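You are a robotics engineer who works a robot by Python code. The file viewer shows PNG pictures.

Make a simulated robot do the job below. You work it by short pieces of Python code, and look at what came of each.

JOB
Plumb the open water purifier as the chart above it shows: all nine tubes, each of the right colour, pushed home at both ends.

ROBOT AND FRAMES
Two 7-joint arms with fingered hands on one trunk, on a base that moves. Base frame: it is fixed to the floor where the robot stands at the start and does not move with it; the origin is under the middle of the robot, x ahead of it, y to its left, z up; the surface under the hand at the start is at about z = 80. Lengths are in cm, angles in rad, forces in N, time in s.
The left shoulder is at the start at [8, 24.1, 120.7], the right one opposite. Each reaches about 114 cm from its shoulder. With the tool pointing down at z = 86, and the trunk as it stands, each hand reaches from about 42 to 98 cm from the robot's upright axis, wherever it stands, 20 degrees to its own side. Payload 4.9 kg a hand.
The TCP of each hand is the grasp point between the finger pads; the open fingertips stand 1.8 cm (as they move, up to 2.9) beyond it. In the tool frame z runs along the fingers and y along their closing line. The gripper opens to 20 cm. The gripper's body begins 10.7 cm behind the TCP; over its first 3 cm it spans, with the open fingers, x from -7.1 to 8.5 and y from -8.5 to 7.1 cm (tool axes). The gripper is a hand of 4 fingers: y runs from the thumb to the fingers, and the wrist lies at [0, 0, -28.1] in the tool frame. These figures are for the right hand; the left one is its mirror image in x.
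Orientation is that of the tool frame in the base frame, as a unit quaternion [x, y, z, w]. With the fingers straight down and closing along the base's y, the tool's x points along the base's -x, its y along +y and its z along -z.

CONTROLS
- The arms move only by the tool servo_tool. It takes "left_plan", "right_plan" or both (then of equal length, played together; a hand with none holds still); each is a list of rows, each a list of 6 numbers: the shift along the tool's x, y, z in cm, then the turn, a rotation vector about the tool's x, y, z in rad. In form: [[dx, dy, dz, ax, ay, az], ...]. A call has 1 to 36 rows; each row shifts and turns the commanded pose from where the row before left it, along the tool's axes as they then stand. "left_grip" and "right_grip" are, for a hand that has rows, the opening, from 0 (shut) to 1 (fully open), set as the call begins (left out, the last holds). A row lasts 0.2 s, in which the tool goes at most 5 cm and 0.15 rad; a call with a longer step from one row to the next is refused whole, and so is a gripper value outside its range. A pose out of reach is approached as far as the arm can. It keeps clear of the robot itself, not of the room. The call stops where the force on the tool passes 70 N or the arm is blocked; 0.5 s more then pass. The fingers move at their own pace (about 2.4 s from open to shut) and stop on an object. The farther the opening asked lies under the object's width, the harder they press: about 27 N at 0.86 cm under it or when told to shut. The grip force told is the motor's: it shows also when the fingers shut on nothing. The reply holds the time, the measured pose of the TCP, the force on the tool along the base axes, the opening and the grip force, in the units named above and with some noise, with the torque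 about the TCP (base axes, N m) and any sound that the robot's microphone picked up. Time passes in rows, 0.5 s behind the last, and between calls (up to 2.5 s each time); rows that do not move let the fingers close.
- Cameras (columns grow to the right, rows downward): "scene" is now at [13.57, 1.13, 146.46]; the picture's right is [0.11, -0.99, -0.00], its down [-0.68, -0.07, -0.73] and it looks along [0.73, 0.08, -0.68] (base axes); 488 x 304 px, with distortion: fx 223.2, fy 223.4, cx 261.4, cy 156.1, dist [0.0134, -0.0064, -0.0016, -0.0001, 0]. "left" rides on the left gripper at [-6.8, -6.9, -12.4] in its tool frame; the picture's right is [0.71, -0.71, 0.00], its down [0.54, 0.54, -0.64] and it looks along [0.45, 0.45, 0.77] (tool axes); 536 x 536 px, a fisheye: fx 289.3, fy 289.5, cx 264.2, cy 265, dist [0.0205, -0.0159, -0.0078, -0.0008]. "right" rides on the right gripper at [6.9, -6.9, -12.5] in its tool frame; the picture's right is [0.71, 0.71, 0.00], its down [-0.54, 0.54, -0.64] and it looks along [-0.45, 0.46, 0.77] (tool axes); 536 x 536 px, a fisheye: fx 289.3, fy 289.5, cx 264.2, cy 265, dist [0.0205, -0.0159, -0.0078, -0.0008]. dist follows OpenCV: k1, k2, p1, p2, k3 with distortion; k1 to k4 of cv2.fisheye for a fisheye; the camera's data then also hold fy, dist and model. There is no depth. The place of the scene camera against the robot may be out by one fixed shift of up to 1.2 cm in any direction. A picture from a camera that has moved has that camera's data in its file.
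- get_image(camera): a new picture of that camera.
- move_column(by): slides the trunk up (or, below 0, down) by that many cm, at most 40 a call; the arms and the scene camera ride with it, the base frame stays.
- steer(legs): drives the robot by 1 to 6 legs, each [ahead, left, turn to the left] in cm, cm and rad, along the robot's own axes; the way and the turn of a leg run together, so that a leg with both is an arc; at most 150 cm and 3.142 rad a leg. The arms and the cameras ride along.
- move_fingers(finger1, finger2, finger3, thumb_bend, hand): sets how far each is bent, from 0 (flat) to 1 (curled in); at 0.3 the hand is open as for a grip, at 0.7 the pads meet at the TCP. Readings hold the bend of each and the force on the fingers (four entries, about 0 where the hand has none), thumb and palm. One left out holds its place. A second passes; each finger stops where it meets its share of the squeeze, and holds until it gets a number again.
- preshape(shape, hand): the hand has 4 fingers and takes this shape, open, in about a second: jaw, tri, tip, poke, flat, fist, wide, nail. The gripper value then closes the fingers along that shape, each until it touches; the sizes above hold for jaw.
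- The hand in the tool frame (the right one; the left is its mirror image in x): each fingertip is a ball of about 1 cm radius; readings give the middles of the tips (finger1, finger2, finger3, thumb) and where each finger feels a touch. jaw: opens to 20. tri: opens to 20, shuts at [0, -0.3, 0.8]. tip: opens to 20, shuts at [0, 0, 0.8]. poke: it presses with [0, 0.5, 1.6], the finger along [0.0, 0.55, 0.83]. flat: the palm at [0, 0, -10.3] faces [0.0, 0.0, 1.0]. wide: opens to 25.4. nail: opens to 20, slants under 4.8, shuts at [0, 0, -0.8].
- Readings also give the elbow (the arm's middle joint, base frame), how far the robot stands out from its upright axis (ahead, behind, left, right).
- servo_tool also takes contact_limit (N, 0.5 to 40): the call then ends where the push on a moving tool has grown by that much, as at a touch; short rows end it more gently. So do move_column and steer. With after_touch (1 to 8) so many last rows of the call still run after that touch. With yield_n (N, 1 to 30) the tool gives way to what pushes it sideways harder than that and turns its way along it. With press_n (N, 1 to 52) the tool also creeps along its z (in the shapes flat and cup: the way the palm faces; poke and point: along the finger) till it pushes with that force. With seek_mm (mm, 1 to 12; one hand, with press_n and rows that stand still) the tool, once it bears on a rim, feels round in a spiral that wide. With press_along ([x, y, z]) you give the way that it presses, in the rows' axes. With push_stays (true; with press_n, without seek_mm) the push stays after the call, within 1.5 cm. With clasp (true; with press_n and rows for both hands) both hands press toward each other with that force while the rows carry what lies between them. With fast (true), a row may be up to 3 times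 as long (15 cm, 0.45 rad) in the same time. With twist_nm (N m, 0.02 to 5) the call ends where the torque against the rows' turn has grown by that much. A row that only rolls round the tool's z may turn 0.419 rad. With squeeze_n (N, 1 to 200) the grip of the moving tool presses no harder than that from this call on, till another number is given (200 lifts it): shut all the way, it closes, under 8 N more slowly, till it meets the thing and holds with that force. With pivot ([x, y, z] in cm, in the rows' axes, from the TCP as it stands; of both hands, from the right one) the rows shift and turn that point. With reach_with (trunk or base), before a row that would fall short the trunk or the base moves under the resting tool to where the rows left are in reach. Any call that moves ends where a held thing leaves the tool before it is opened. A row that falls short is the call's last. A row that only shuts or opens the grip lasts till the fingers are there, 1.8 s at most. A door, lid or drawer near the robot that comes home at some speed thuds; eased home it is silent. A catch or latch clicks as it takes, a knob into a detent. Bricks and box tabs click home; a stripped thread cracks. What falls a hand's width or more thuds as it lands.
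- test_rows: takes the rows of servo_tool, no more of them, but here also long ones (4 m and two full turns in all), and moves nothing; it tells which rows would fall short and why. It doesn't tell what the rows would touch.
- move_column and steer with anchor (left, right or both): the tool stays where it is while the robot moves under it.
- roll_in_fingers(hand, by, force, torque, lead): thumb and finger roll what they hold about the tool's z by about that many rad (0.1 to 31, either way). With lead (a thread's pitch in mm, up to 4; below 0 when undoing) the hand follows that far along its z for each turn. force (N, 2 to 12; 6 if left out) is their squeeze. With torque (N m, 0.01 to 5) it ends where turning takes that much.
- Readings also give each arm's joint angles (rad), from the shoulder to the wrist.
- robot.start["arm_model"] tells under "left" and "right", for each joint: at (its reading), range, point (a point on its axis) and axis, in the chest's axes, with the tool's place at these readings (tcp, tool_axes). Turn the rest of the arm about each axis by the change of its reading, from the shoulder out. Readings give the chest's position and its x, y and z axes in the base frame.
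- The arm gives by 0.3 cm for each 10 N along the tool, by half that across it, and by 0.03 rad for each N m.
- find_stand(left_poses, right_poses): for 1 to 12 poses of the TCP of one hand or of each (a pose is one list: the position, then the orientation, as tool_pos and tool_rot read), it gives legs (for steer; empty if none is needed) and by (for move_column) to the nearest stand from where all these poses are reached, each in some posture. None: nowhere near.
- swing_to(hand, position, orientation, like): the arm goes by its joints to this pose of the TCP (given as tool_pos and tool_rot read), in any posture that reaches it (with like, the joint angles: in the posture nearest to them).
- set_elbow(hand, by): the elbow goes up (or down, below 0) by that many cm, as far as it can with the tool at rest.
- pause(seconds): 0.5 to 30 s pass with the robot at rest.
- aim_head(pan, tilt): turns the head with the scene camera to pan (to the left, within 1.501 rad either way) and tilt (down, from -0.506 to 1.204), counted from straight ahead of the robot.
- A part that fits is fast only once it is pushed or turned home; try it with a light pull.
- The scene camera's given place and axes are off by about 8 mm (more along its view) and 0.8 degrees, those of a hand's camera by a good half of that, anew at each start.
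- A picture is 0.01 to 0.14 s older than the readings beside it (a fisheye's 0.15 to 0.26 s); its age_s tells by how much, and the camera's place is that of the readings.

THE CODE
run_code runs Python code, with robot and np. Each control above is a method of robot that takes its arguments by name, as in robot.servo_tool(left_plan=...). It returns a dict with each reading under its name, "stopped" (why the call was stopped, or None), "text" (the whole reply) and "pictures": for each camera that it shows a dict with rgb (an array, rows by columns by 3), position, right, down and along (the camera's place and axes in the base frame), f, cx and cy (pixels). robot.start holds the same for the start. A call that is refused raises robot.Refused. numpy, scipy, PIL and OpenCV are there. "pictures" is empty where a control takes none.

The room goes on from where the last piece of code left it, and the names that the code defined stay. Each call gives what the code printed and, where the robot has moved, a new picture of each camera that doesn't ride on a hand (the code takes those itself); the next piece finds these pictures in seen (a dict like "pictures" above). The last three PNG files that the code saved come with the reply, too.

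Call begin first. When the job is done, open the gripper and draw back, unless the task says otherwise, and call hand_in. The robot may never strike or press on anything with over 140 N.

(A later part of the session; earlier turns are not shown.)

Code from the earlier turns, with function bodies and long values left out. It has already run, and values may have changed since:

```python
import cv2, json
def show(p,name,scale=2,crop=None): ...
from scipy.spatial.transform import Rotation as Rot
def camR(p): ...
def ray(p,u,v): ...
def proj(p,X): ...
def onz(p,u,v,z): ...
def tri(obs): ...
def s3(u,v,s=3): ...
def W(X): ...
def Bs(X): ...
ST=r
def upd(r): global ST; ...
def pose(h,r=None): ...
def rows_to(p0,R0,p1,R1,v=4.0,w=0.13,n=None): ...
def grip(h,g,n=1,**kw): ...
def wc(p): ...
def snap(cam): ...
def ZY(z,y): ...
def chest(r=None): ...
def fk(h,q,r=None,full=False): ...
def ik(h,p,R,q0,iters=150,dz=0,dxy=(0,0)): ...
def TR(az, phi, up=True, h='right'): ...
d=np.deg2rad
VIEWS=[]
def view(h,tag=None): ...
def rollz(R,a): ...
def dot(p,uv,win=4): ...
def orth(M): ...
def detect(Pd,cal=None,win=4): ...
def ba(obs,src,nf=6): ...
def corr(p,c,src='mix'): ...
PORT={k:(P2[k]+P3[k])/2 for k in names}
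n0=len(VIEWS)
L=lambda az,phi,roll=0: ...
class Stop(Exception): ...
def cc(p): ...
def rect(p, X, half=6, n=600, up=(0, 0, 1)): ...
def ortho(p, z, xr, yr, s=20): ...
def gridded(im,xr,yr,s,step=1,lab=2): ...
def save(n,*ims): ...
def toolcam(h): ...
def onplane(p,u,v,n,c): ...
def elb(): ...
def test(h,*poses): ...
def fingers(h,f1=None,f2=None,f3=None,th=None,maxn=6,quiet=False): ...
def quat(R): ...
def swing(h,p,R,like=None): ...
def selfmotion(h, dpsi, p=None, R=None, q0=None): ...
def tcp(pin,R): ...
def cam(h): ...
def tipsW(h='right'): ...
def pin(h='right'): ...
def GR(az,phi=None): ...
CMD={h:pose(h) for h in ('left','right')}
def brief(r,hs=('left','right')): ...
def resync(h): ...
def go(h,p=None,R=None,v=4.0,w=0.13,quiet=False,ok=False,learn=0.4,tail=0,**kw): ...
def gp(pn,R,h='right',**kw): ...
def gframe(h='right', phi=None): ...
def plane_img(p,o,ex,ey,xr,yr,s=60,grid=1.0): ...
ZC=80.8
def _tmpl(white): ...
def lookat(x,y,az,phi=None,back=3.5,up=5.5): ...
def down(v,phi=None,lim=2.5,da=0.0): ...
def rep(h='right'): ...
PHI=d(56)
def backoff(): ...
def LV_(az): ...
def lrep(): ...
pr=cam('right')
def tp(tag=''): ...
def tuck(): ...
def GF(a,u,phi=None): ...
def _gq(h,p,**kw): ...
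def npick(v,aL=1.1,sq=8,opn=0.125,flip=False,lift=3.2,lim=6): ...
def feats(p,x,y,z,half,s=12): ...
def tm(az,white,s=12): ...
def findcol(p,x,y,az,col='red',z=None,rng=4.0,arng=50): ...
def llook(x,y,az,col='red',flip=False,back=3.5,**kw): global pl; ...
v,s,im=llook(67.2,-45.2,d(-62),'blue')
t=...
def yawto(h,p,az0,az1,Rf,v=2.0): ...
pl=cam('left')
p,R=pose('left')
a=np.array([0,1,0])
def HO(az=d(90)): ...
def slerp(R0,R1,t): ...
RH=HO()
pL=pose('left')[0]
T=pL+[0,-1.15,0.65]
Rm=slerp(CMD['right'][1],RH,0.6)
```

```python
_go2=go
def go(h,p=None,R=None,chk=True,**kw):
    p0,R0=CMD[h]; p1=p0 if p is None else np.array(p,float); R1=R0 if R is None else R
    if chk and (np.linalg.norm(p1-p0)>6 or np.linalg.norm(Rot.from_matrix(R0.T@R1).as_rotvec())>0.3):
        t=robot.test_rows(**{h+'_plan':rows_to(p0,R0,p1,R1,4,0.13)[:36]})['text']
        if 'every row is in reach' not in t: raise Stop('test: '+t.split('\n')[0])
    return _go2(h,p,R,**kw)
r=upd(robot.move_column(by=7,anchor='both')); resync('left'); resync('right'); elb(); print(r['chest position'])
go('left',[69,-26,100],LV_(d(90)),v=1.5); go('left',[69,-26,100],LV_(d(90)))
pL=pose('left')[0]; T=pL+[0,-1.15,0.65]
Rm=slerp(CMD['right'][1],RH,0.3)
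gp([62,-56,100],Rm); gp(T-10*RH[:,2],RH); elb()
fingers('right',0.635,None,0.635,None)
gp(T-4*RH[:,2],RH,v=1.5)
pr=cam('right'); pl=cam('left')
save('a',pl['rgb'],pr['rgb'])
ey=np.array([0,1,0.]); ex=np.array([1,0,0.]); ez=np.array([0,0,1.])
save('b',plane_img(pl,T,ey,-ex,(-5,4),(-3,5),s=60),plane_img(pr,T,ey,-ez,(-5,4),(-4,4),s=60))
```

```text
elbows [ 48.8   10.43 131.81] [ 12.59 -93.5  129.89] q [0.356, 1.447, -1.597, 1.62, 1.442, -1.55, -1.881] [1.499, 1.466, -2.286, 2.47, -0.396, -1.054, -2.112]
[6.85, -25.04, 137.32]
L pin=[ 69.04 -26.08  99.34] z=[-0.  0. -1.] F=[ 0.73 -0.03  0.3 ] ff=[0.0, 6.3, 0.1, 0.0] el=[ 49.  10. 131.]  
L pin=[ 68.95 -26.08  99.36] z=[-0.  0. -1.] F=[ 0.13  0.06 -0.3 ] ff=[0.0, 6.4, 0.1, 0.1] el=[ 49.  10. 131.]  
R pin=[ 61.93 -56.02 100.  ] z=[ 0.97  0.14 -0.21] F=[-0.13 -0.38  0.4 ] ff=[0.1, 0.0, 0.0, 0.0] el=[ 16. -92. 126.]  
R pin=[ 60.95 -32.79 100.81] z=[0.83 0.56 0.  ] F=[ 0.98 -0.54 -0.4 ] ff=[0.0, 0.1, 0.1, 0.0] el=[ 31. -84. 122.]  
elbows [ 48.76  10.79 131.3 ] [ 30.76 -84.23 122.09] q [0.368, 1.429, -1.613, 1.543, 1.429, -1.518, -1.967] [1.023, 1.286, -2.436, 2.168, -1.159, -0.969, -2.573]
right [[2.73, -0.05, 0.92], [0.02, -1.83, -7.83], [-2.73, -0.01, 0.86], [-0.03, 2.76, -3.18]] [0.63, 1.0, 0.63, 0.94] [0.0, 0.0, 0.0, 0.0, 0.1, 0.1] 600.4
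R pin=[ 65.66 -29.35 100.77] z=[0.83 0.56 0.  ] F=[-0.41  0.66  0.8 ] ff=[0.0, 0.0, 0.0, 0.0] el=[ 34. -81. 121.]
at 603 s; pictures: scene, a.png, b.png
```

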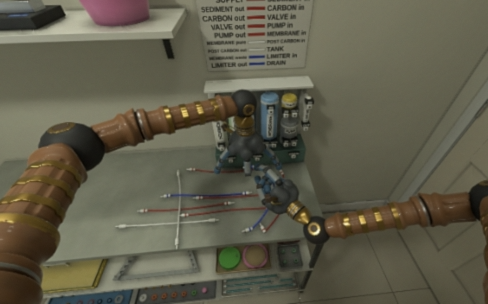

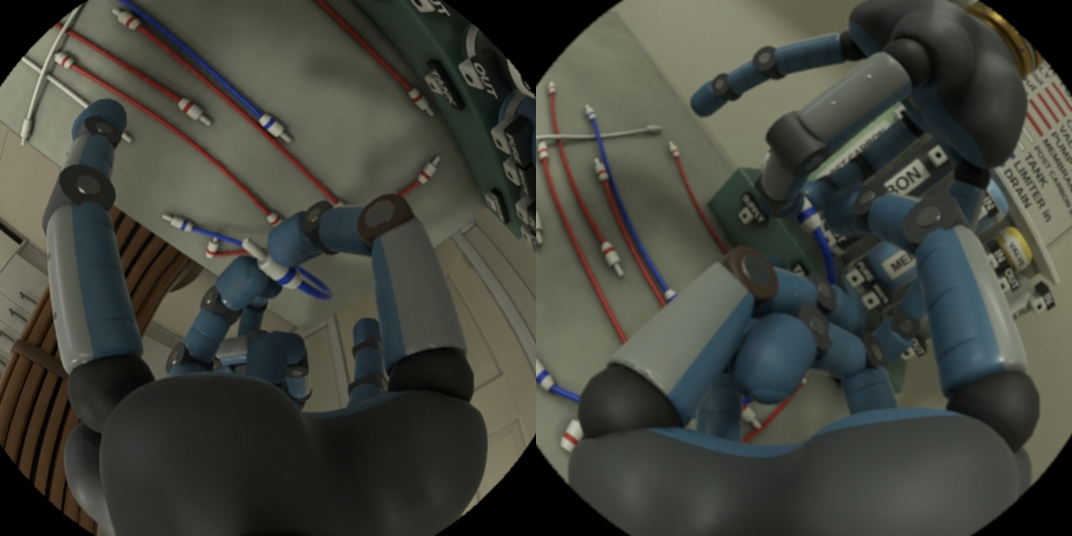

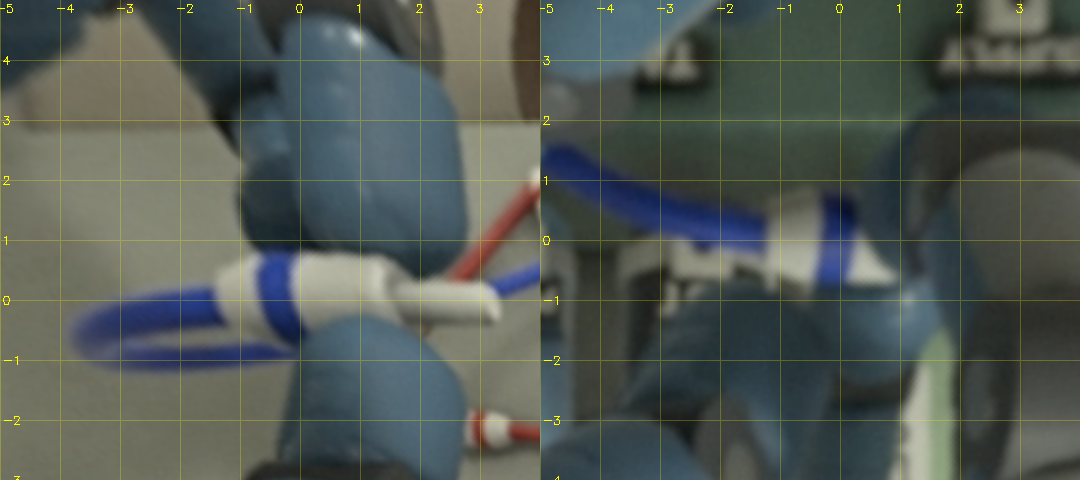

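```python
gp(T-1.5*RH[:,2],RH,v=0.6,contact_limit=3,squeeze_n=20); r=gp(T,RH,v=0.3,contact_limit=3,ok=True); rep(); lrep(); print(T)
pr=cam('right'); pl=cam('left')
i1=plane_img(pl,T,ey,-ex,(-5,4),(-3,5),s=40); i2=plane_img(pr,T,ey,-ez,(-5,4),(-4,4),s=40)
fingers('right',0.76,None,0.76,None); rep(); lrep()
pr=cam('right'); pl=cam('left')
save('b',i1,i2,plane_img(pl,T,ey,-ex,(-5,4),(-3,5),s=40),plane_img(pr,T,ey,-ez,(-5,4),(-4,4),s=40))
```

```text
R pin=[ 67.68 -28.1  100.93] z=[0.83 0.56 0.  ] F=[-0.57 -1.39 -0.4 ] ff=[0.0, 0.0, 0.0, 0.0] el=[ 35. -79. 121.]  
R pin=[ 68.81 -27.39 100.63] z=[0.83 0.55 0.  ] F=[ 0.16  0.47 -0.1 ] ff=[0.1, 0.1, 0.0, 0.1] el=[ 36. -79. 120.]  
 pin [ 68.81 -27.39 100.63] tips [ 2.73 -0.05  0.92] [-2.73 -0.01  0.86] touch [] ff [0.1, 0.1, 0.0, 0.1] F [ 0.16  0.47 -0.1 ]
 L tcp [ 68.89 -25.95 100.03] tips [ 0.03  1.44 -0.79] [-0.01 -1.47 -0.82] w 0.99 touch [[-0.1, 0.57, -0.76], [0.06, -0.67, -0.73]] ff [0.0, 6.3, 0.0, 0.0] F [-0.44 -0.38  0.1 ]
[ 68.95 -27.24 100.81]
right [[1.46, 0.04, 0.72], [-0.02, -1.97, -7.85], [-1.38, 0.02, 0.73], [-0.03, 2.84, -3.27]] [0.69, 1.0, 0.69, 0.93] [5.1, 0.1, 4.9, 0.0, 0.0, 0.0] 611.6
 pin [ 68.8  -27.4  100.63] tips [1.46 0.04 0.72] [-1.38  0.02  0.73] touch [[0.76, 0.1, 0.64], [-0.73, 0.05, 0.68]] ff [5.1, 0.1, 4.9, 0.0] F [-0.57 -0.13  0.5 ]
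 L tcp [ 68.88 -25.96 100.03] tips [-0.02  1.42 -1.01] [-0.08 -1.4  -0.86] w 1.01 touch [[0.08, 0.67, -0.6], [0.06, -0.66, -0.67]] ff [0.0, 6.6, 0.0, 0.0] F [-0.57  0.5   0.2 ]
at 613 s; pictures: scene, b.png
```

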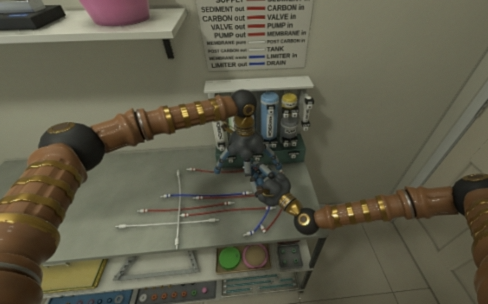

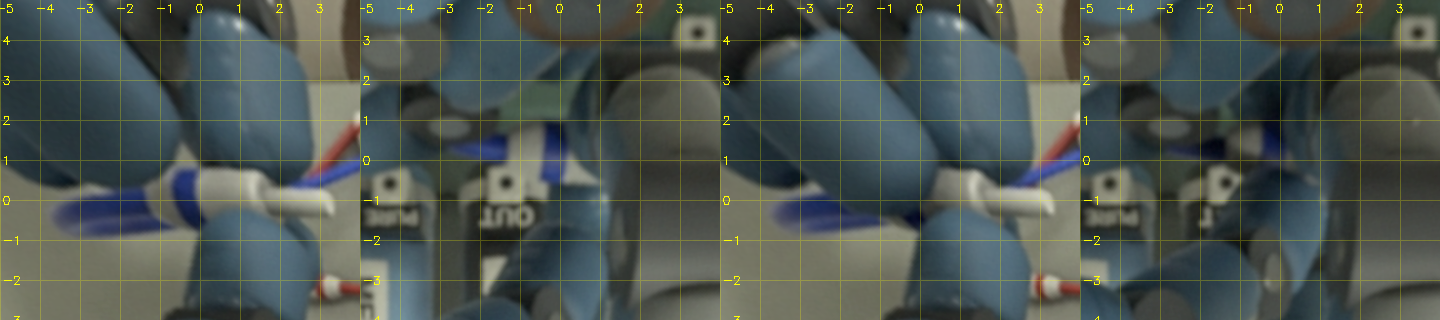

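```python
grip('left',0.2,2); rep()
p=CMD['left'][0]; go('left',p+[0,2,1.5],v=1,quiet=True,ok=True); go('left',p+[0,6,10],v=2.5,quiet=True); rep()
go('right',squeeze_n=36,quiet=True); fingers('right',0.78,None,0.78,None,quiet=True); rep()
go('left',[68,6,112],quiet=True)
AZP=0.019; RI=GR(AZP); NP=np.array([np.cos(AZP),np.sin(AZP),0])
Rm=slerp(RH,RI,0.5)
gp([68,-38,110],Rm,v=2); rep(); gp([64,-50,117],RI,v=2); rep(); elb()
pr=cam('right'); o,G=gframe(); ps=snap('scene')
save('a',plane_img(pr,o,G[:,0],G[:,1],(-2,5),(-2.5,2.5)),cv2.resize(ps['rgb'][110:260,180:400],None,fx=2,fy=2,interpolation=cv2.INTER_CUBIC))
```

```text
pin [ 68.81 -27.39 100.63] tips [1.46 0.04 0.72] [-1.38  0.02  0.73] touch [[0.66, 0.04, 0.67], [-0.65, -0.05, 0.63]] ff [4.9, 0.0, 5.0, 0.0] F [-0.41 -0.6  -0.2 ]
 pin [ 68.78 -27.35 100.63] tips [1.46 0.04 0.72] [-1.38  0.02  0.73] touch [[0.68, -0.01, 0.74], [-0.76, 0.01, 0.54]] ff [4.9, 0.1, 4.9, 0.0] F [ 0.32 -0.95 -0.3 ]
 pin [ 68.77 -27.39 100.59] tips [1.39 0.05 0.62] [-1.31  0.    0.61] touch [[0.63, -0.1, 0.72], [-0.75, -0.01, 0.55]] ff [9.3, 0.0, 9.5, 0.0] F [ 0.44 -0.25 -0.3 ]
R pin=[ 68.12 -37.96 109.94] z=[ 0.92  0.1  -0.38] F=[ 0.19  0.25 -1.  ] ff=[9.3, 0.0, 9.6, 0.0] el=[ 32. -81. 119.]  
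 pin [ 68.12 -37.96 109.94] tips [1.39 0.05 0.62] [-1.31  0.    0.61] touch [[0.69, -0.01, 0.7], [-0.68, 0.05, 0.59]] ff [9.3, 0.0, 9.6, 0.0] F [ 0.19  0.25 -1.  ]
R pin=[ 63.94 -50.1  116.87] z=[ 0.56  0.01 -0.83] F=[-0.63 -0.95 -0.7 ] ff=[9.3, 0.1, 9.3, 0.0] el=[ 31. -83. 122.]  
 pin [ 63.94 -50.1  116.87] tips [1.39 0.05 0.62] [-1.31  0.    0.61] touch [[0.72, -0.1, 0.63], [-0.69, -0.02, 0.6]] ff [9.3, 0.1, 9.3, 0.0] F [-0.63 -0.95 -0.7 ]
elbows [ 35.48  32.15 136.85] [ 31.28 -83.19 121.54] q [0.941, 1.527, -1.48, 1.733, 1.545, -1.662, -2.36] [1.031, 1.162, -1.253, 2.346, 0.909, -1.798, -2.147]
at 630 s; pictures: scene, a.png
```

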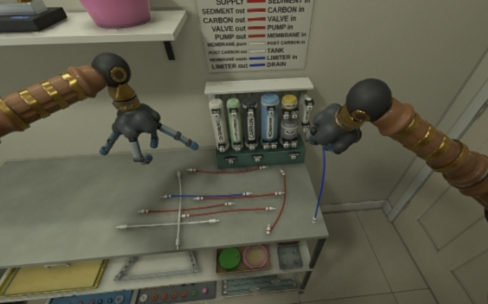

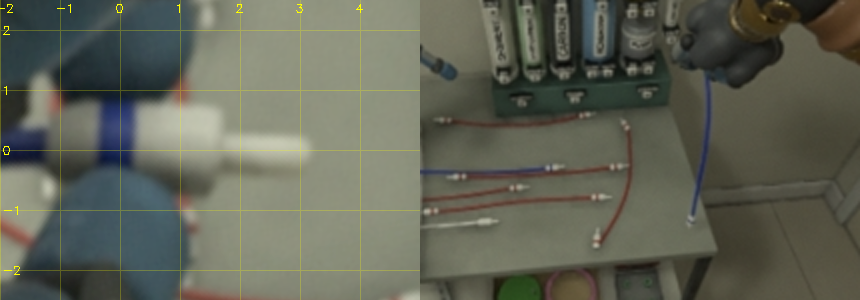

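```python
P=PORT['DRAIN']
gp([70,-50.5,106],RI,v=1.5,quiet=True); gp([77,-49.5,94],RI,v=1.5,quiet=True); gp(P-6.2*NP,RI,v=1.5); rep()
go('left',[70,-4,106],L(-20,70),quiet=True); go('left',[72,-22,100],L(-80,25)); elb()
def stubviews(P=None):
    global pr,pl
    pr=cam('right'); pl=cam('left'); o,G=gframe()
    i1=plane_img(pr,o,G[:,0],G[:,1],(-1,7),(-2.5,2.5)); i2=plane_img(pl,o,G[:,0],G[:,2],(-1,7),(-2.5,2.5))
    return i1,i2
save('a',*stubviews()); save('b',pl['rgb'],pr['rgb'])
```

```text
R pin=[ 81.92 -48.9   85.95] z=[ 0.56  0.01 -0.83] F=[ 0.73 -0.66 -0.6 ] ff=[9.3, 0.0, 9.3, 0.1] el=[ 33. -75. 113.]  
 pin [ 81.92 -48.9   85.95] tips [1.39 0.05 0.62] [-1.31  0.    0.61] touch [[0.75, -0.04, 0.66], [-0.72, -0.01, 0.58]] ff [9.3, 0.0, 9.3, 0.1] F [ 0.73 -0.66 -0.6 ]
Traceback (most recent call last):
  File "code55", line 4, in <module>
    go('left',[70,-4,106],L(-20,70),quiet=True); go('left',[72,-22,100],L(-80,25)); elb()
    ~~^^^^^^^^^^^^^^^^^^^^^^^^^^^^^^^^^^^^^^^^^
  File "code52", line 7, in go
    if 'every row is in reach' not in t: raise Stop('test: '+t.split('\n')[0])
                                         ^^^^^^^^^^^^^^^^^^^^^^^^^^^^^^^^^^^^^
Stop: test: left hand would fall short: row 8, 9, 10, 11, 12, 13, 14, 15 (row 8: joint 7 at its end (1 is at the shoulder); short by 0.7 cm and 0.122 rad; another posture of the arm reaches the last pose; with reach_with the robot looks for a place from which the rows are in reach)
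at 639 s; pictures: scene
```

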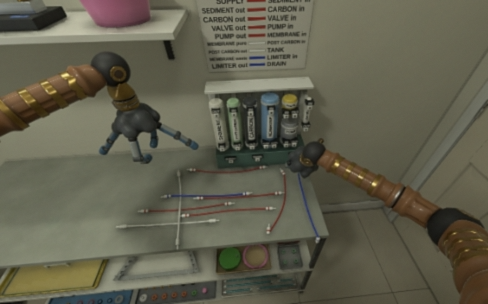

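```python
ROBS=L(-80,35,np.pi)
go('left',[70,-4,106],slerp(CMD['left'][1],ROBS,0.5),quiet=True); go('left',[72,-24,99],ROBS); elb()
def stubviews(P=None):
    global pr,pl
    pr=cam('right'); pl=cam('left'); o,G=gframe()
    i1=plane_img(pr,o,G[:,0],G[:,1],(-1,7),(-2.5,2.5)); i2=plane_img(pl,o,G[:,0],G[:,2],(-1,7),(-2.5,2.5))
    return i1,i2
save('a',*stubviews()); save('b',pl['rgb'],pr['rgb'])
o,G=gframe(); print((P-o)@G,(pl['position']-o)@G,(pr['position']-o)@G)
```

```text
L pin=[ 71.91 -24.92  98.76] z=[ 0.15 -0.81 -0.57] F=[-0.19  0.06  0.2 ] ff=[0.0, 0.1, 0.1, 0.0] el=[ 33.  22. 111.]  
elbows [ 33.12  21.69 111.44] [ 32.88 -75.12 112.64] q [0.815, 0.913, -1.4, 1.627, 1.578, -1.025, -2.417] [0.883, 0.969, -1.607, 1.632, 0.541, -1.145, -2.306]
[ 6.15  0.27 -0.04] [-4.85 41.36 14.65] [-1.48 -6.72 14.98]
at 643 s; pictures: scene, a.png, b.png
```

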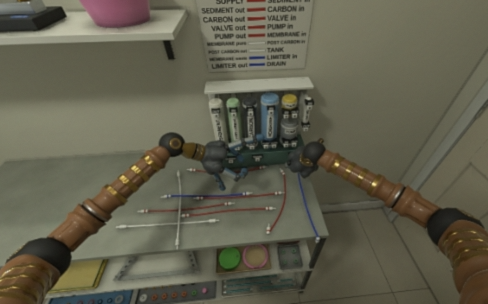

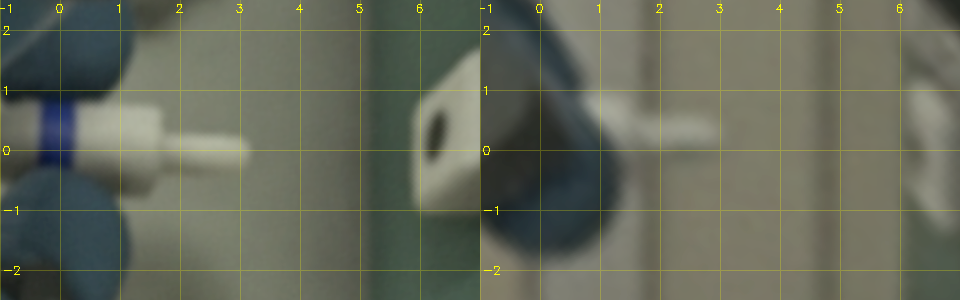

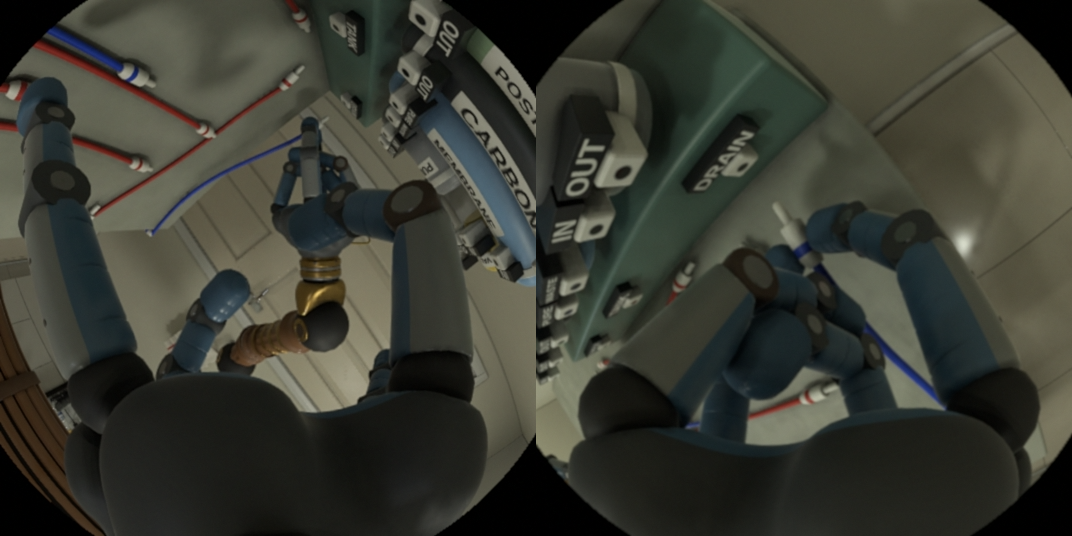

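```python
def mv(da=0,dl=0,du=0,**kw):
    LP=np.cross([0,0,1],NP); return go('right',CMD['right'][0]+da*NP+dl*LP+du*ez,learn=0,quiet=True,**kw)
def st(P):
    o,G=gframe(); LP=np.cross([0,0,1],NP); print('  port rel',(P-o)@G,'F',W(ST['right_wrist_force']),'ff',ST['right_finger forces'][:3],ST['right_fingertips'][0],ST['right_fingertips'][2],[l for l in ST['text'].split('\n') if 'heard' in l])
mv(2.4,0.35,-0.3,v=0.8); st(P)
save('a',*stubviews()); st(P)
for i in range(8):
    r=mv(0.25,v=0.125,contact_limit=4,ok=True); st(P)
    if r['stopped']: break
save('b',*stubviews())
```

```text
port rel [ 3.74 -0.09  0.37] F [ 0.44 -0.25  0.1 ] ff [9.4, 0.0, 9.3] [1.39, 0.05, 0.62] [-1.31, 0.0, 0.61] []
  port rel [ 3.73 -0.09  0.35] F [0.  0.  0.4] ff [9.4, 0.0, 9.4] [1.39, 0.05, 0.62] [-1.31, 0.0, 0.61] []
  port rel [ 3.49 -0.14  0.25] F [ 0.06 -0.13 -0.5 ] ff [9.4, 0.0, 9.4] [1.39, 0.05, 0.62] [-1.31, 0.0, 0.61] []
  port rel [ 3.35 -0.19  0.2 ] F [ 0.54 -0.6  -0.1 ] ff [9.4, 0.0, 9.4] [1.39, 0.05, 0.62] [-1.31, 0.0, 0.61] []
  port rel [ 3.1  -0.04  0.38] F [0.31 0.95 0.1 ] ff [9.4, 0.0, 9.4] [1.39, 0.05, 0.62] [-1.31, 0.0, 0.61] []
  port rel [ 2.85 -0.07  0.35] F [-3.45 -0.23  0.6 ] ff [10.0, 0.0, 10.0] [1.43, 0.14, 0.56] [-1.44, 0.07, 0.61] []
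  port rel [ 2.77 -0.17  0.28] F [-6.45 -0.39  0.8 ] ff [10.8, 0.0, 10.2] [1.36, 0.29, 0.61] [-1.39, 0.26, 0.63] []
  port rel [ 2.72 -0.2   0.27] F [-7.97 -1.15  1.2 ] ff [11.4, 0.1, 10.4] [1.39, 0.43, 0.58] [-1.37, 0.34, 0.6] []
R pin=[ 85.31 -48.36  85.61] z=[ 0.56  0.01 -0.83] F=[-7.11 -0.49  0.9 ] ff=[11.5, 0.0, 10.5, 0.1] el=[ 36. -73. 114.]  ["stopped in row 2 (right hand): the force on the tool changed by as much as was asked; the commanded pose now lies on the row's line, as far along as the tool got"]
  port rel [ 2.71 -0.23  0.3 ] F [-7.11 -0.49  0.9 ] ff [11.5, 0.0, 10.5] [1.39, 0.43, 0.58] [-1.37, 0.34, 0.6] []
at 652 s; pictures: scene, a.png, b.png
```

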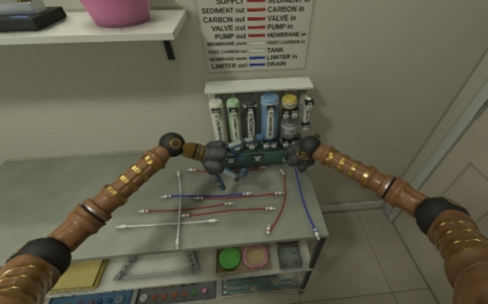

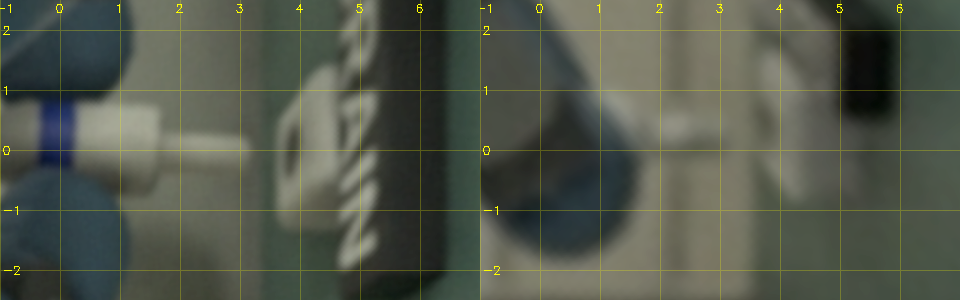

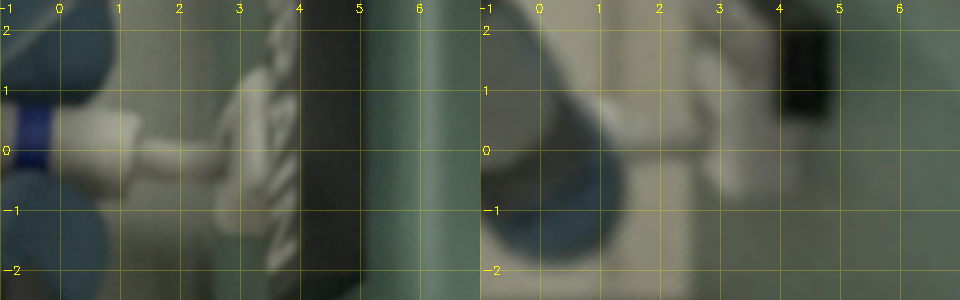

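```python
mv(-1.0,v=0.3,ok=True); st(P)
AT=[0,float(-np.sin(PHI)),float(np.cos(PHI))]
mv(0.0,0,0.1); st(P)
r=upd(robot.servo_tool(right_plan=[[0]*6]*10,press_n=12,press_along=AT,seek_mm=4)); resync('right'); brief(r,('right',)); st(P)
save('b',*stubviews())
```

```text
port rel [ 3.45 -0.19  0.4 ] F [ 0.57 -0.5   0.1 ] ff [10.0, 0.1, 9.9] [1.42, -0.04, 0.62] [-1.46, -0.03, 0.6] []
  port rel [ 3.57 -0.24  0.23] F [ 0.35  0.1  -1.  ] ff [9.9, 0.0, 9.8] [1.42, -0.04, 0.62] [-1.46, -0.03, 0.6] []
R pin=[ 86.39 -48.48  85.87] z=[ 0.54  0.01 -0.84] F=[-6.23  0.27  0.5 ] ff=[11.0, 0.0, 10.6, 0.0] el=[ 37. -73. 114.]  ['the right tool went since the first touch: [0.77, 0.12, 0.15]', 'stopped in row 10 (right hand): it sank and bears again, or is held from two sides; the commanded pose is now the measured one']
  port rel [ 1.62 -0.1   0.06] F [-6.23  0.27  0.5 ] ff [11.0, 0.0, 10.6] [1.4, 0.28, 0.64] [-1.4, 0.33, 0.54] []
at 662 s; pictures: scene, b.png
```

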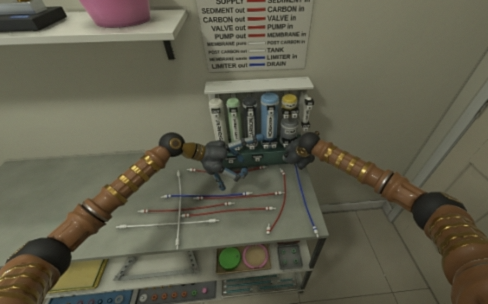

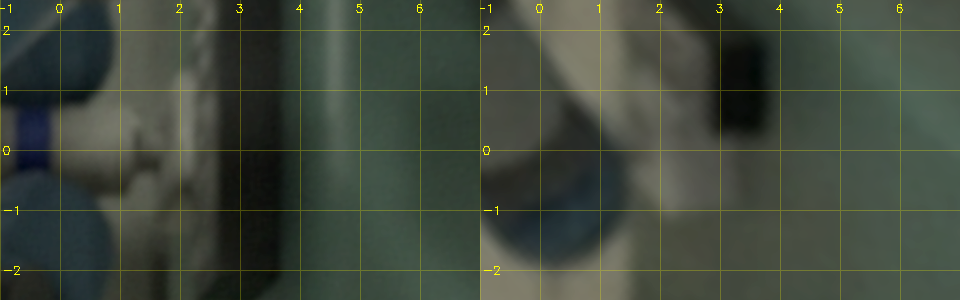

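```python
for i in range(10):
    r=mv(0.2,0,0.04,v=0.1,ok=True); st(P)
    F=-W(ST['right_wrist_force'])@NP
    if r['stopped'] or F>16 or 'heard' in r['text']: break
print(ST.get('right_touch'))
save('b',*stubviews())
```

```text
port rel [ 1.46 -0.23  0.  ] F [-8.5  -1.18  0.7 ] ff [11.6, 0.0, 10.2] [1.46, 0.39, 0.58] [-1.32, 0.43, 0.58] []
  port rel [ 1.29 -0.14  0.1 ] F [-11.57   0.36   1.6 ] ff [11.9, 0.1, 11.3] [1.39, 0.52, 0.59] [-1.29, 0.5, 0.59] []
  port rel [ 1.14 -0.08  0.  ] F [-9.61 -0.4   1.7 ] ff [11.5, 0.1, 11.1] [1.39, 0.52, 0.59] [-1.29, 0.5, 0.59] ['heard: snap']
[[0.7, 0.54, 0.6], None, [-0.63, 0.51, 0.68], None]
at 665 s; pictures: scene, b.png
```

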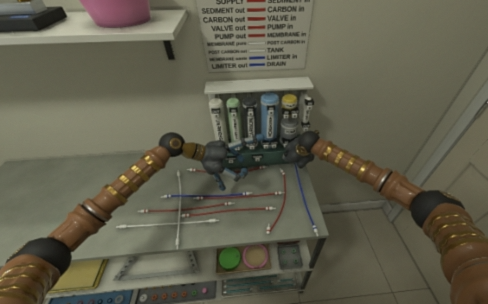

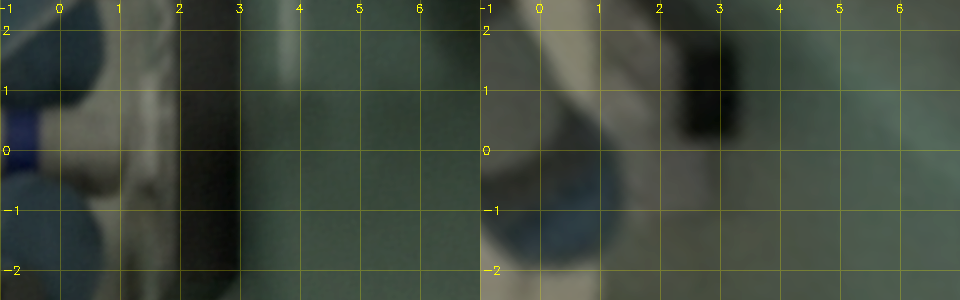

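```python
for i in range(10):
    r=mv(-0.25,0,-0.04,v=0.25,ok=True); st(P)
    F=W(ST['right_wrist_force'])@NP
    if r['stopped'] or F>4 or 'heard' in r['text']: break
mv(0.35,v=0.35,ok=True); st(P)
fingers('right',0.65,None,0.65,None); st(P)
p,R=CMD['right']; go('right',p-5*R[:,2],v=1.0,ok=True); go('right',p-5*R[:,2]+[-6,0,4],v=2)
pr=cam('right'); pl=cam('left')
save('a',rect(pr,P-1.5*NP,5,400)['rgb'],rect(pl,P-1.5*NP,5,400)['rgb'],pr['rgb'][:400])
```

```text
port rel [ 1.15  0.01 -0.1 ] F [-5.63  0.5  -0.3 ] ff [10.8, 0.1, 10.8] [1.4, 0.25, 0.62] [-1.37, 0.34, 0.61] []
  port rel [ 1.47 -0.24  0.08] F [-1.26 -0.95 -0.8 ] ff [10.3, 0.1, 9.1] [1.43, 0.1, 0.56] [-1.34, 0.11, 0.55] []
  port rel [ 1.66 -0.08  0.04] F [ 2.44 -0.6  -0.9 ] ff [9.0, 0.1, 8.1] [1.49, -0.06, 0.65] [-1.35, -0.17, 0.59] []
  port rel [ 1.67 -0.04  0.11] F [ 6.1  -0.65 -1.6 ] ff [8.3, 0.0, 7.7] [1.51, -0.25, 0.56] [-1.39, -0.27, 0.55] []
  port rel [ 1.67 -0.07  0.2 ] F [ 1.74 -0.47  0.2 ] ff [8.5, 0.0, 8.5] [1.33, -0.08, 0.51] [-1.35, -0.13, 0.61] []
right [[2.26, -0.02, 0.81], [0.0, -2.22, -7.91], [-2.21, -0.04, 0.86], [-0.02, 2.82, -3.39]] [0.65, 1.0, 0.65, 0.93] [0.0, 0.0, 0.0, 0.0, 0.1, 0.0] 672.7
  port rel [ 1.67 -0.05  0.24] F [ 0.19 -0.06  0.6 ] ff [0.0, 0.0, 0.0] [2.26, -0.02, 0.81] [-2.21, -0.04, 0.86] []
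R pin=[ 83.61 -48.54  89.73] z=[ 0.54  0.01 -0.84] F=[ 1.17 -0.28  1.2 ] ff=[0.0, 0.0, 0.0, 0.0] el=[ 35. -75. 115.]  
R pin=[ 77.75 -48.67  94.03] z=[ 0.54  0.01 -0.84] F=[-0.6   0.73  0.7 ] ff=[0.0, 0.1, 0.1, 0.0] el=[ 32. -78. 115.]
at 677 s; pictures: scene, a.png
```

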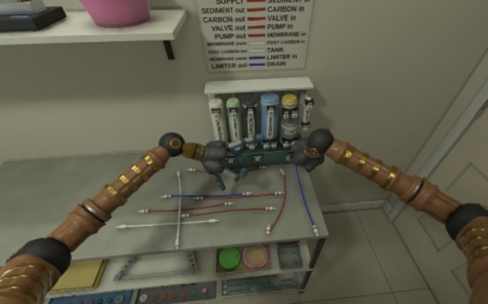

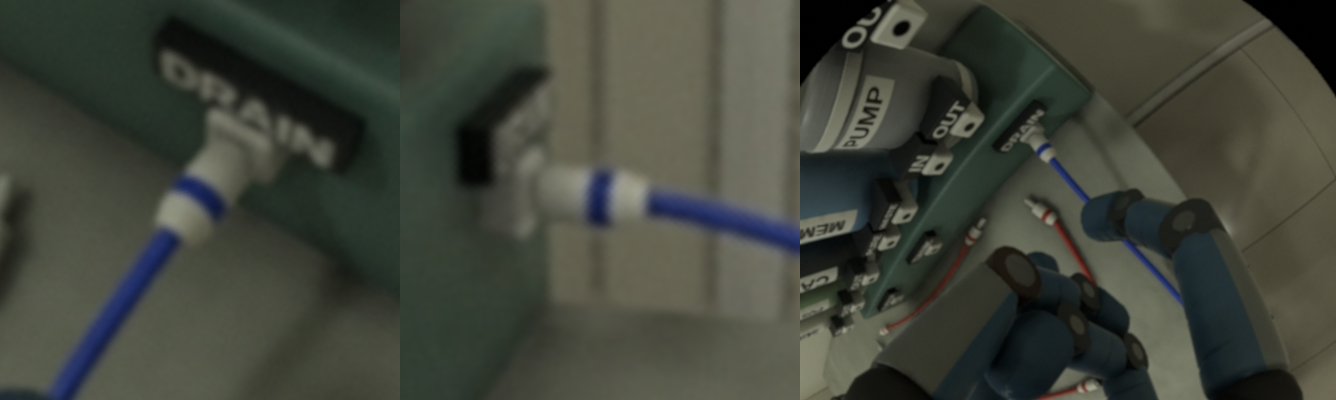

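```python
def lyaw():
    # heading of the left hand (camera-up convention), unwrapped to about 20..380 deg by joint 7
    R=CMD['left'][1]; az=np.arctan2(-R[0,1],R[1,1]); q7=ST['left_joint angles'][6]
    guess=d(90)+(q7+1.95); return az+2*np.pi*np.round((guess-az)/(2*np.pi))
def lto(p,az,v=3.5):
    yawto('left',p,lyaw(),az,LV_,v=v)
def rpark(y=-72):
    gp([64,y,104],slerp(RI,RH,0.35),quiet=True)
def llook(x,y,az,col='red',back=3.5,zc=None,**kw):
    global pl
    a=np.array([np.cos(az),np.sin(az),0]); X=np.array([x,y,0])-back*a
    if np.linalg.norm(CMD['left'][0][:2]-X[:2])>4: lto(X+[0,0,max(93,min(CMD['left'][0][2],100))],az)
    go('left',X+[0,0,86.5],LV_(az),quiet=True,left_grip=0.125); pl=cam('left')
    v,s,im=findcol(pl,x,y,az,col,z=zc,**kw)
    xr=(x-9,x+9); yr=(y-10,y+10)
    return v,s,np.hstack([cv2.resize(im,(450,360)),gridded(ortho(pl,ZC,xr,yr,20),xr,yr,20,step=2,lab=2)[:360]])
def npick(v,aL=1.25,sq=9,opn=0.12,lift=3.2,lim=10,dyaw=0,z0=80.05):
    global AL,DYAW
    a=np.array([np.cos(v[2]),np.sin(v[2]),0]); X=np.array([v[0],v[1],0])+aL*a; R=LV_(v[2]+dyaw); DYAW=dyaw
    go('left',X+[0,0,83.5],R,quiet=True,left_grip=opn); go('left',X+[0,0,81.6],v=0.8,quiet=True)
    r=_gq('left',X+[0,0,z0],v=0.15,contact_limit=lim); lrep()
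    e=(pose('left')[0]-X)[:2]@a[:2]
    if abs(e)>0.2:
        _gq('left',CMD['left'][0]+[0,0,0.3]-e*a*0.8,v=0.3,learn=0); _gq('left',CMD['left'][0]-[0,0,0.3],v=0.15,contact_limit=lim,learn=0); lrep()
    r=upd(robot.servo_tool(left_plan=[[0]*6]*4,left_grip=0,squeeze_n=sq)); lrep()
    AL=(pose('left')[0][:2]-v[:2])@a[:2]
    go('left',CMD['left'][0]+[0,0,lift],v=0.8,ok=True,quiet=True); lrep(); print(' AL',round(AL,2))
    t=np.array(ST['left_fingertips']); sep=t[1,1]-t[3,1]
    if not(2.55<sep<3.2 and ST['left_finger forces'][1]>2): raise Stop('bad nail grip, sep %.2f'%sep)
gp([70,-62,102],RI,quiet=True); rpark(-76); fingers('right',0.635,None,0.635,None,quiet=True)
go('left',[66,-14,102],slerp(CMD['left'][1],LV_(d(90)),0.6),quiet=True); go('left',[60,-24,98],LV_(d(90))); elb()
v,s,im=llook(53.4,-30.6,d(35)); save('a',im); elb()
```

```text
L pin=[ 60.08 -24.44  97.21] z=[-0.  0. -1.] F=[ 0.29 -0.41  0.3 ] ff=[0.0, 0.0, 0.1, 0.1] el=[ 46.  15. 128.]  
elbows [ 46.31  15.35 127.67] [  2.94 -94.29 130.32] q [0.482, 1.351, -1.639, 1.82, 1.342, -1.559, -1.794] [1.737, 1.445, -1.972, 2.213, 0.302, -0.574, -2.608]
collar at 52.68 -32.27 heading -12.0 score 0.77
elbows [ 47.29   8.19 123.22] [  3.16 -94.01 130.44] q [0.314, 1.265, -1.848, 1.841, 1.196, -1.398, -2.506] [1.737, 1.443, -1.972, 2.213, 0.3, -0.574, -2.608]
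at 692 s; pictures: scene, a.png
```

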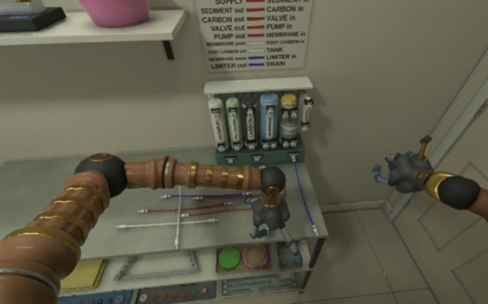

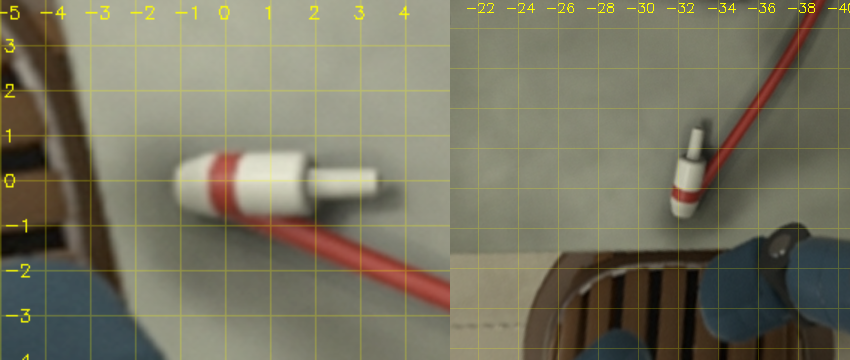

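```python
def findtube(p,x,y,col,z=80.45,half=2.5):
    s=20; xr,yr,Fw,Fc=feats(p,x,y,z,half,s); F=Fw if col=='white' else Fc[col]
    j,i=np.nonzero(F>0.5); Pn=np.stack([xr[1]-j/s,yr[1]-i/s],1); Pn=Pn[np.linalg.norm(Pn-[x,y],axis=1)<half]
    c=Pn.mean(0); u=np.linalg.svd(Pn-c,full_matrices=False)[2][0]; c=c+u*((np.array([x,y])-c)@u)
    return c,np.arctan2(u[1],u[0])
c,az=findtube(pl,58.6,-36.8,'red'); az=az%np.pi; print(c,np.rad2deg(az))
go('left',[c[0],c[1],86],LV_(d(90)),quiet=True); go('left',[c[0],c[1],84],LV_(az),quiet=True,left_grip=0.1)
go('left',[c[0],c[1],81.6],v=0.8,quiet=True); _gq('left',[c[0],c[1],80.0],v=0.15,contact_limit=8); lrep()
r=upd(robot.servo_tool(left_plan=[[0]*6]*4,left_grip=0,squeeze_n=9)); lrep()
go('left',CMD['left'][0]+[0,0,4],v=0.8,ok=True,quiet=True); lrep()
pl=cam('left'); save('a',pl['rgb'])
```

```text
[ 58.54 -36.9 ] 147.43568255968503
 L tcp [ 58.45 -37.    80.18] tips [-0.03  1.96 -0.8 ] [-0.02 -1.91 -0.82] w 2.05 touch [[-0.05, 1.85, 0.08], [0.0, -1.93, 0.12]] ff [0.0, 1.5, 0.0, 0.1] F [-0.26  2.4   5.5 ]
 L tcp [ 58.42 -37.17  80.29] tips [-0.03  1.16 -0.71] [ 0.03 -0.82 -0.72] w 0.0 touch [[-0.09, 0.75, 0.13], [-0.05, -0.5, 0.28]] ff [0.1, 3.9, 0.0, 0.0] F [-0.76  0.88  8.5 ]
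 L tcp [ 58.53 -36.92  83.86] tips [-0.03  1.16 -0.71] [ 0.06 -0.79 -0.69] w 0.0 touch [] ff [0.1, 0.1, 0.0, 0.0] F [ 0.   -0.95 -0.2 ]
at 704 s; pictures: scene, a.png
```

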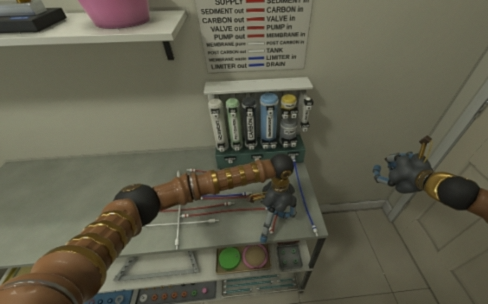

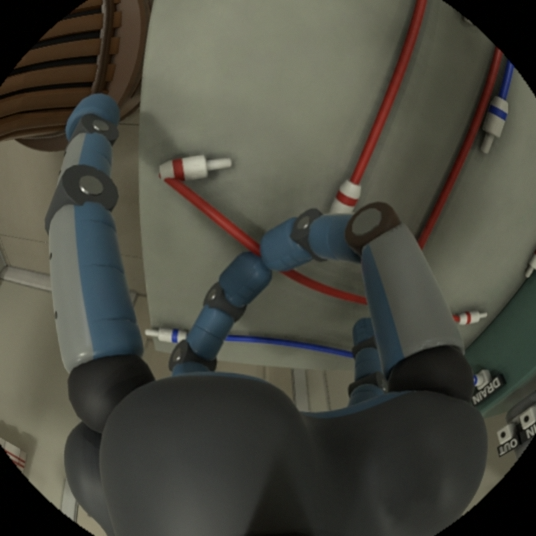

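```python
go('left',CMD['left'][0]+[0,0,1.5],quiet=True,left_grip=0.1); pl=cam('left')
c,az=findtube(pl,57.2,-36.0,'red',half=1.5); az=az%np.pi; c=c-1.3*np.array([np.cos(az),np.sin(az)]); print(c,np.rad2deg(az))
go('left',[c[0],c[1],81.4],LV_(az),v=0.8,quiet=True); _gq('left',[c[0],c[1],80.1],v=0.1,contact_limit=1.5); lrep()
r=upd(robot.servo_tool(left_plan=[[0]*6]*5,left_grip=0,squeeze_n=10,press_n=1.5)); resync('left'); lrep()
go('left',CMD['left'][0]+[0,0,4],v=0.8,ok=True,quiet=True); lrep()
pl=cam('left'); save('a',pl['rgb'])
```

```text
[ 58.36 -36.59] 156.56655154104294
 L tcp [ 58.37 -36.51  80.19] tips [ 0.    1.96 -0.82] [ 0.02 -2.04 -0.77] w 1.97 touch [[0.05, 1.98, 0.15], [0.0, -2.0, 0.18]] ff [0.0, 0.6, 0.0, 0.0] F [-0.09  0.03  1.4 ]
 L tcp [ 58.43 -36.46  80.29] tips [-0.01  1.03 -0.66] [ 0.01 -0.84 -0.73] w 0.02 touch [[13.46, -0.1, 0.32]] ff [0.1, 0.0, 1.6, 0.1] F [ 0.51 -0.38  1.2 ]
 L tcp [ 58.38 -36.59  84.43] tips [-0.01  1.03 -0.66] [-0.04 -0.81 -0.65] w 0.02 touch [] ff [0.0, 0.0, 0.0, 0.1] F [ 0.06 -0.44  0.  ]
at 715 s; pictures: scene, a.png
```

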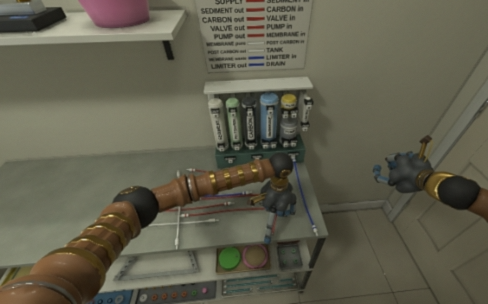

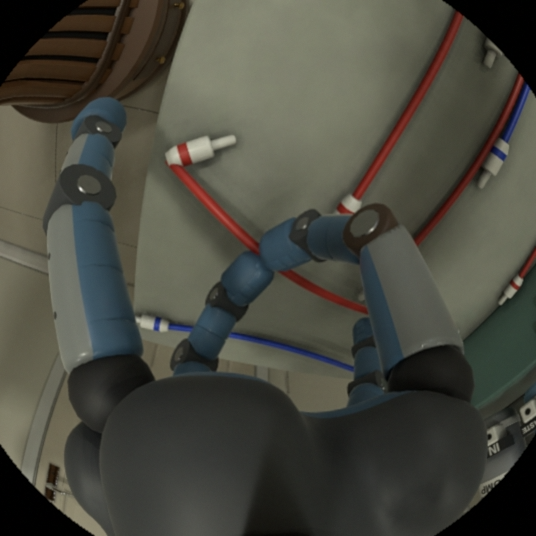

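```python
go('left',CMD['left'][0]+[0,0,5],quiet=True,left_grip=0.125)
v,s,im=llook(52.7,-32.3,d(340)); elb()
v[2]=v[2]%(2*np.pi)
npick(v,dyaw=d(-5)); pl=cam('left'); save('a',im); save('b',pl['rgb']); elb()
```

```text
collar at 51.40 -32.25 heading 360.0 score 0.75
elbows [ 39.69   9.13 109.69] [  3.16 -94.01 130.44] q [0.424, 0.906, -1.602, 1.895, 0.923, -1.742, 2.639] [1.735, 1.443, -1.972, 2.211, 0.3, -0.574, -2.608]
 L tcp [ 52.62 -32.12  80.2 ] tips [ 0.06  2.16 -0.78] [-0.02 -2.07 -0.75] w 2.37 touch [[0.09, 2.27, 0.26]] ff [0.0, 0.3, 0.0, 0.0] F [-0.22 -0.03  2.7 ]
 L tcp [ 52.86 -32.19  80.26] tips [-0.04  1.47 -0.8 ] [-0.01 -1.52 -0.78] w 0.98 touch [[-13.28, -0.04, 0.5], [0.04, 0.64, -0.79], [-0.04, -0.73, -0.81]] ff [3.3, 7.9, 0.1, 0.0] F [ 2.59 -0.75  3.1 ]
 L tcp [ 52.6  -32.25  83.4 ] tips [-0.04  1.47 -0.8 ] [-0.01 -1.52 -0.78] w 0.95 touch [[0.05, 0.52, -0.76], [-0.03, -0.62, -0.77]] ff [0.0, 7.7, 0.0, 0.0] F [0.47 0.48 0.  ]
 AL 1.46
elbows [ 38.91   7.22 108.93] [  3.16 -94.01 130.44] q [0.379, 0.866, -1.562, 1.766, 0.871, -1.7, 2.81] [1.735, 1.443, -1.972, 2.213, 0.3, -0.576, -2.608]
at 734 s; pictures: scene, a.png, b.png
```

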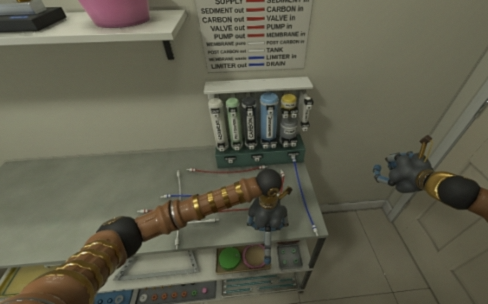

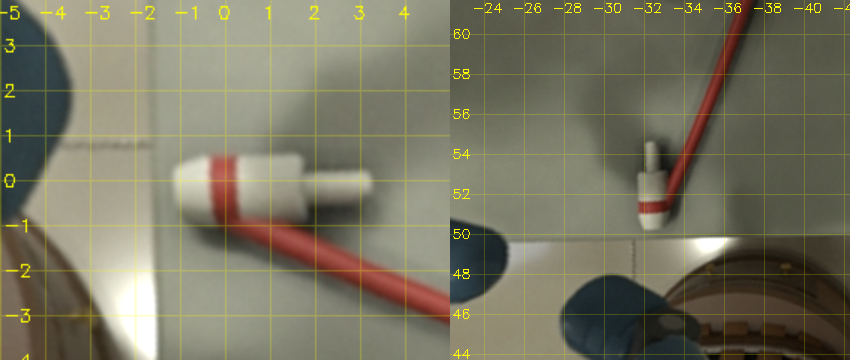

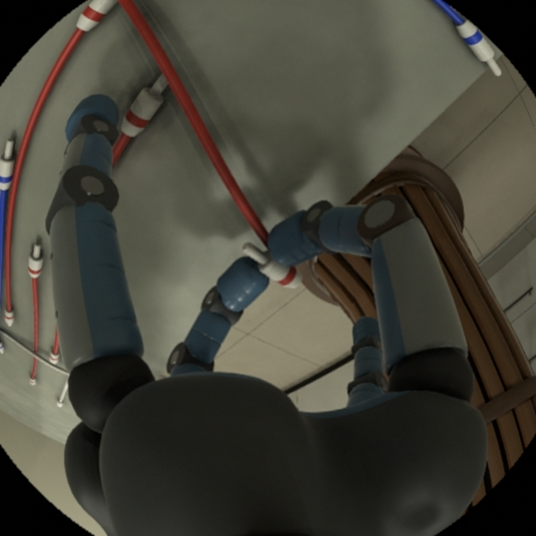

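```python
def present(X=(69,-26,100),zc=104):
    p=CMD['left'][0]; go('left',[p[0]+(2 if p[0]<60 else 0),p[1],93],v=2,quiet=True)
    lto([X[0]-2,(X[1]+p[1])/2,zc],(lyaw()+d(90))/2,v=2.5); lto(X,d(90)+DYAW,v=2.5); go('left',X,quiet=True); lrep()
def approach(aR=0.15,y0=None):
    global T,pr,pl
    pL=pose('left')[0]; T=pL+[-0.05,-max(AL-aR,1.12),0.68]
    p,R=CMD['right']
    gp([62,min(T[1]-26,max(p[1],T[1]-32)),T[2]],slerp(RI,RH,0.65),quiet=True); gp(T-9*RH[:,2],RH,quiet=True,squeeze_n=20)
    gp(T-4*RH[:,2],RH,v=1.5,quiet=True)
    pr=cam('right'); pl=cam('left')
    return np.hstack([plane_img(pl,T,ey,-ex,(-4,4),(-3,3),s=50),plane_img(pr,T,ey,-ez,(-4,4),(-3,3),s=50)])
present(); save('a',approach()); elb()
```

```text
L tcp [ 69.09 -26.08 100.04] tips [-0.04  1.47 -0.8 ] [-0.01 -1.52 -0.78] w 0.94 touch [[-0.02, 0.63, -0.83], [-0.02, -0.72, -0.76]] ff [0.0, 7.7, 0.0, 0.1] F [-0.19 -0.57 -0.2 ]
elbows [ 48.73  10.74 131.1 ] [ 23.06 -81.66 110.86] q [0.367, 1.424, -1.62, 1.545, 1.419, -1.511, -2.044] [1.182, 0.981, -2.211, 2.068, -1.096, -0.602, -2.826]
at 758 s; pictures: scene, a.png
```

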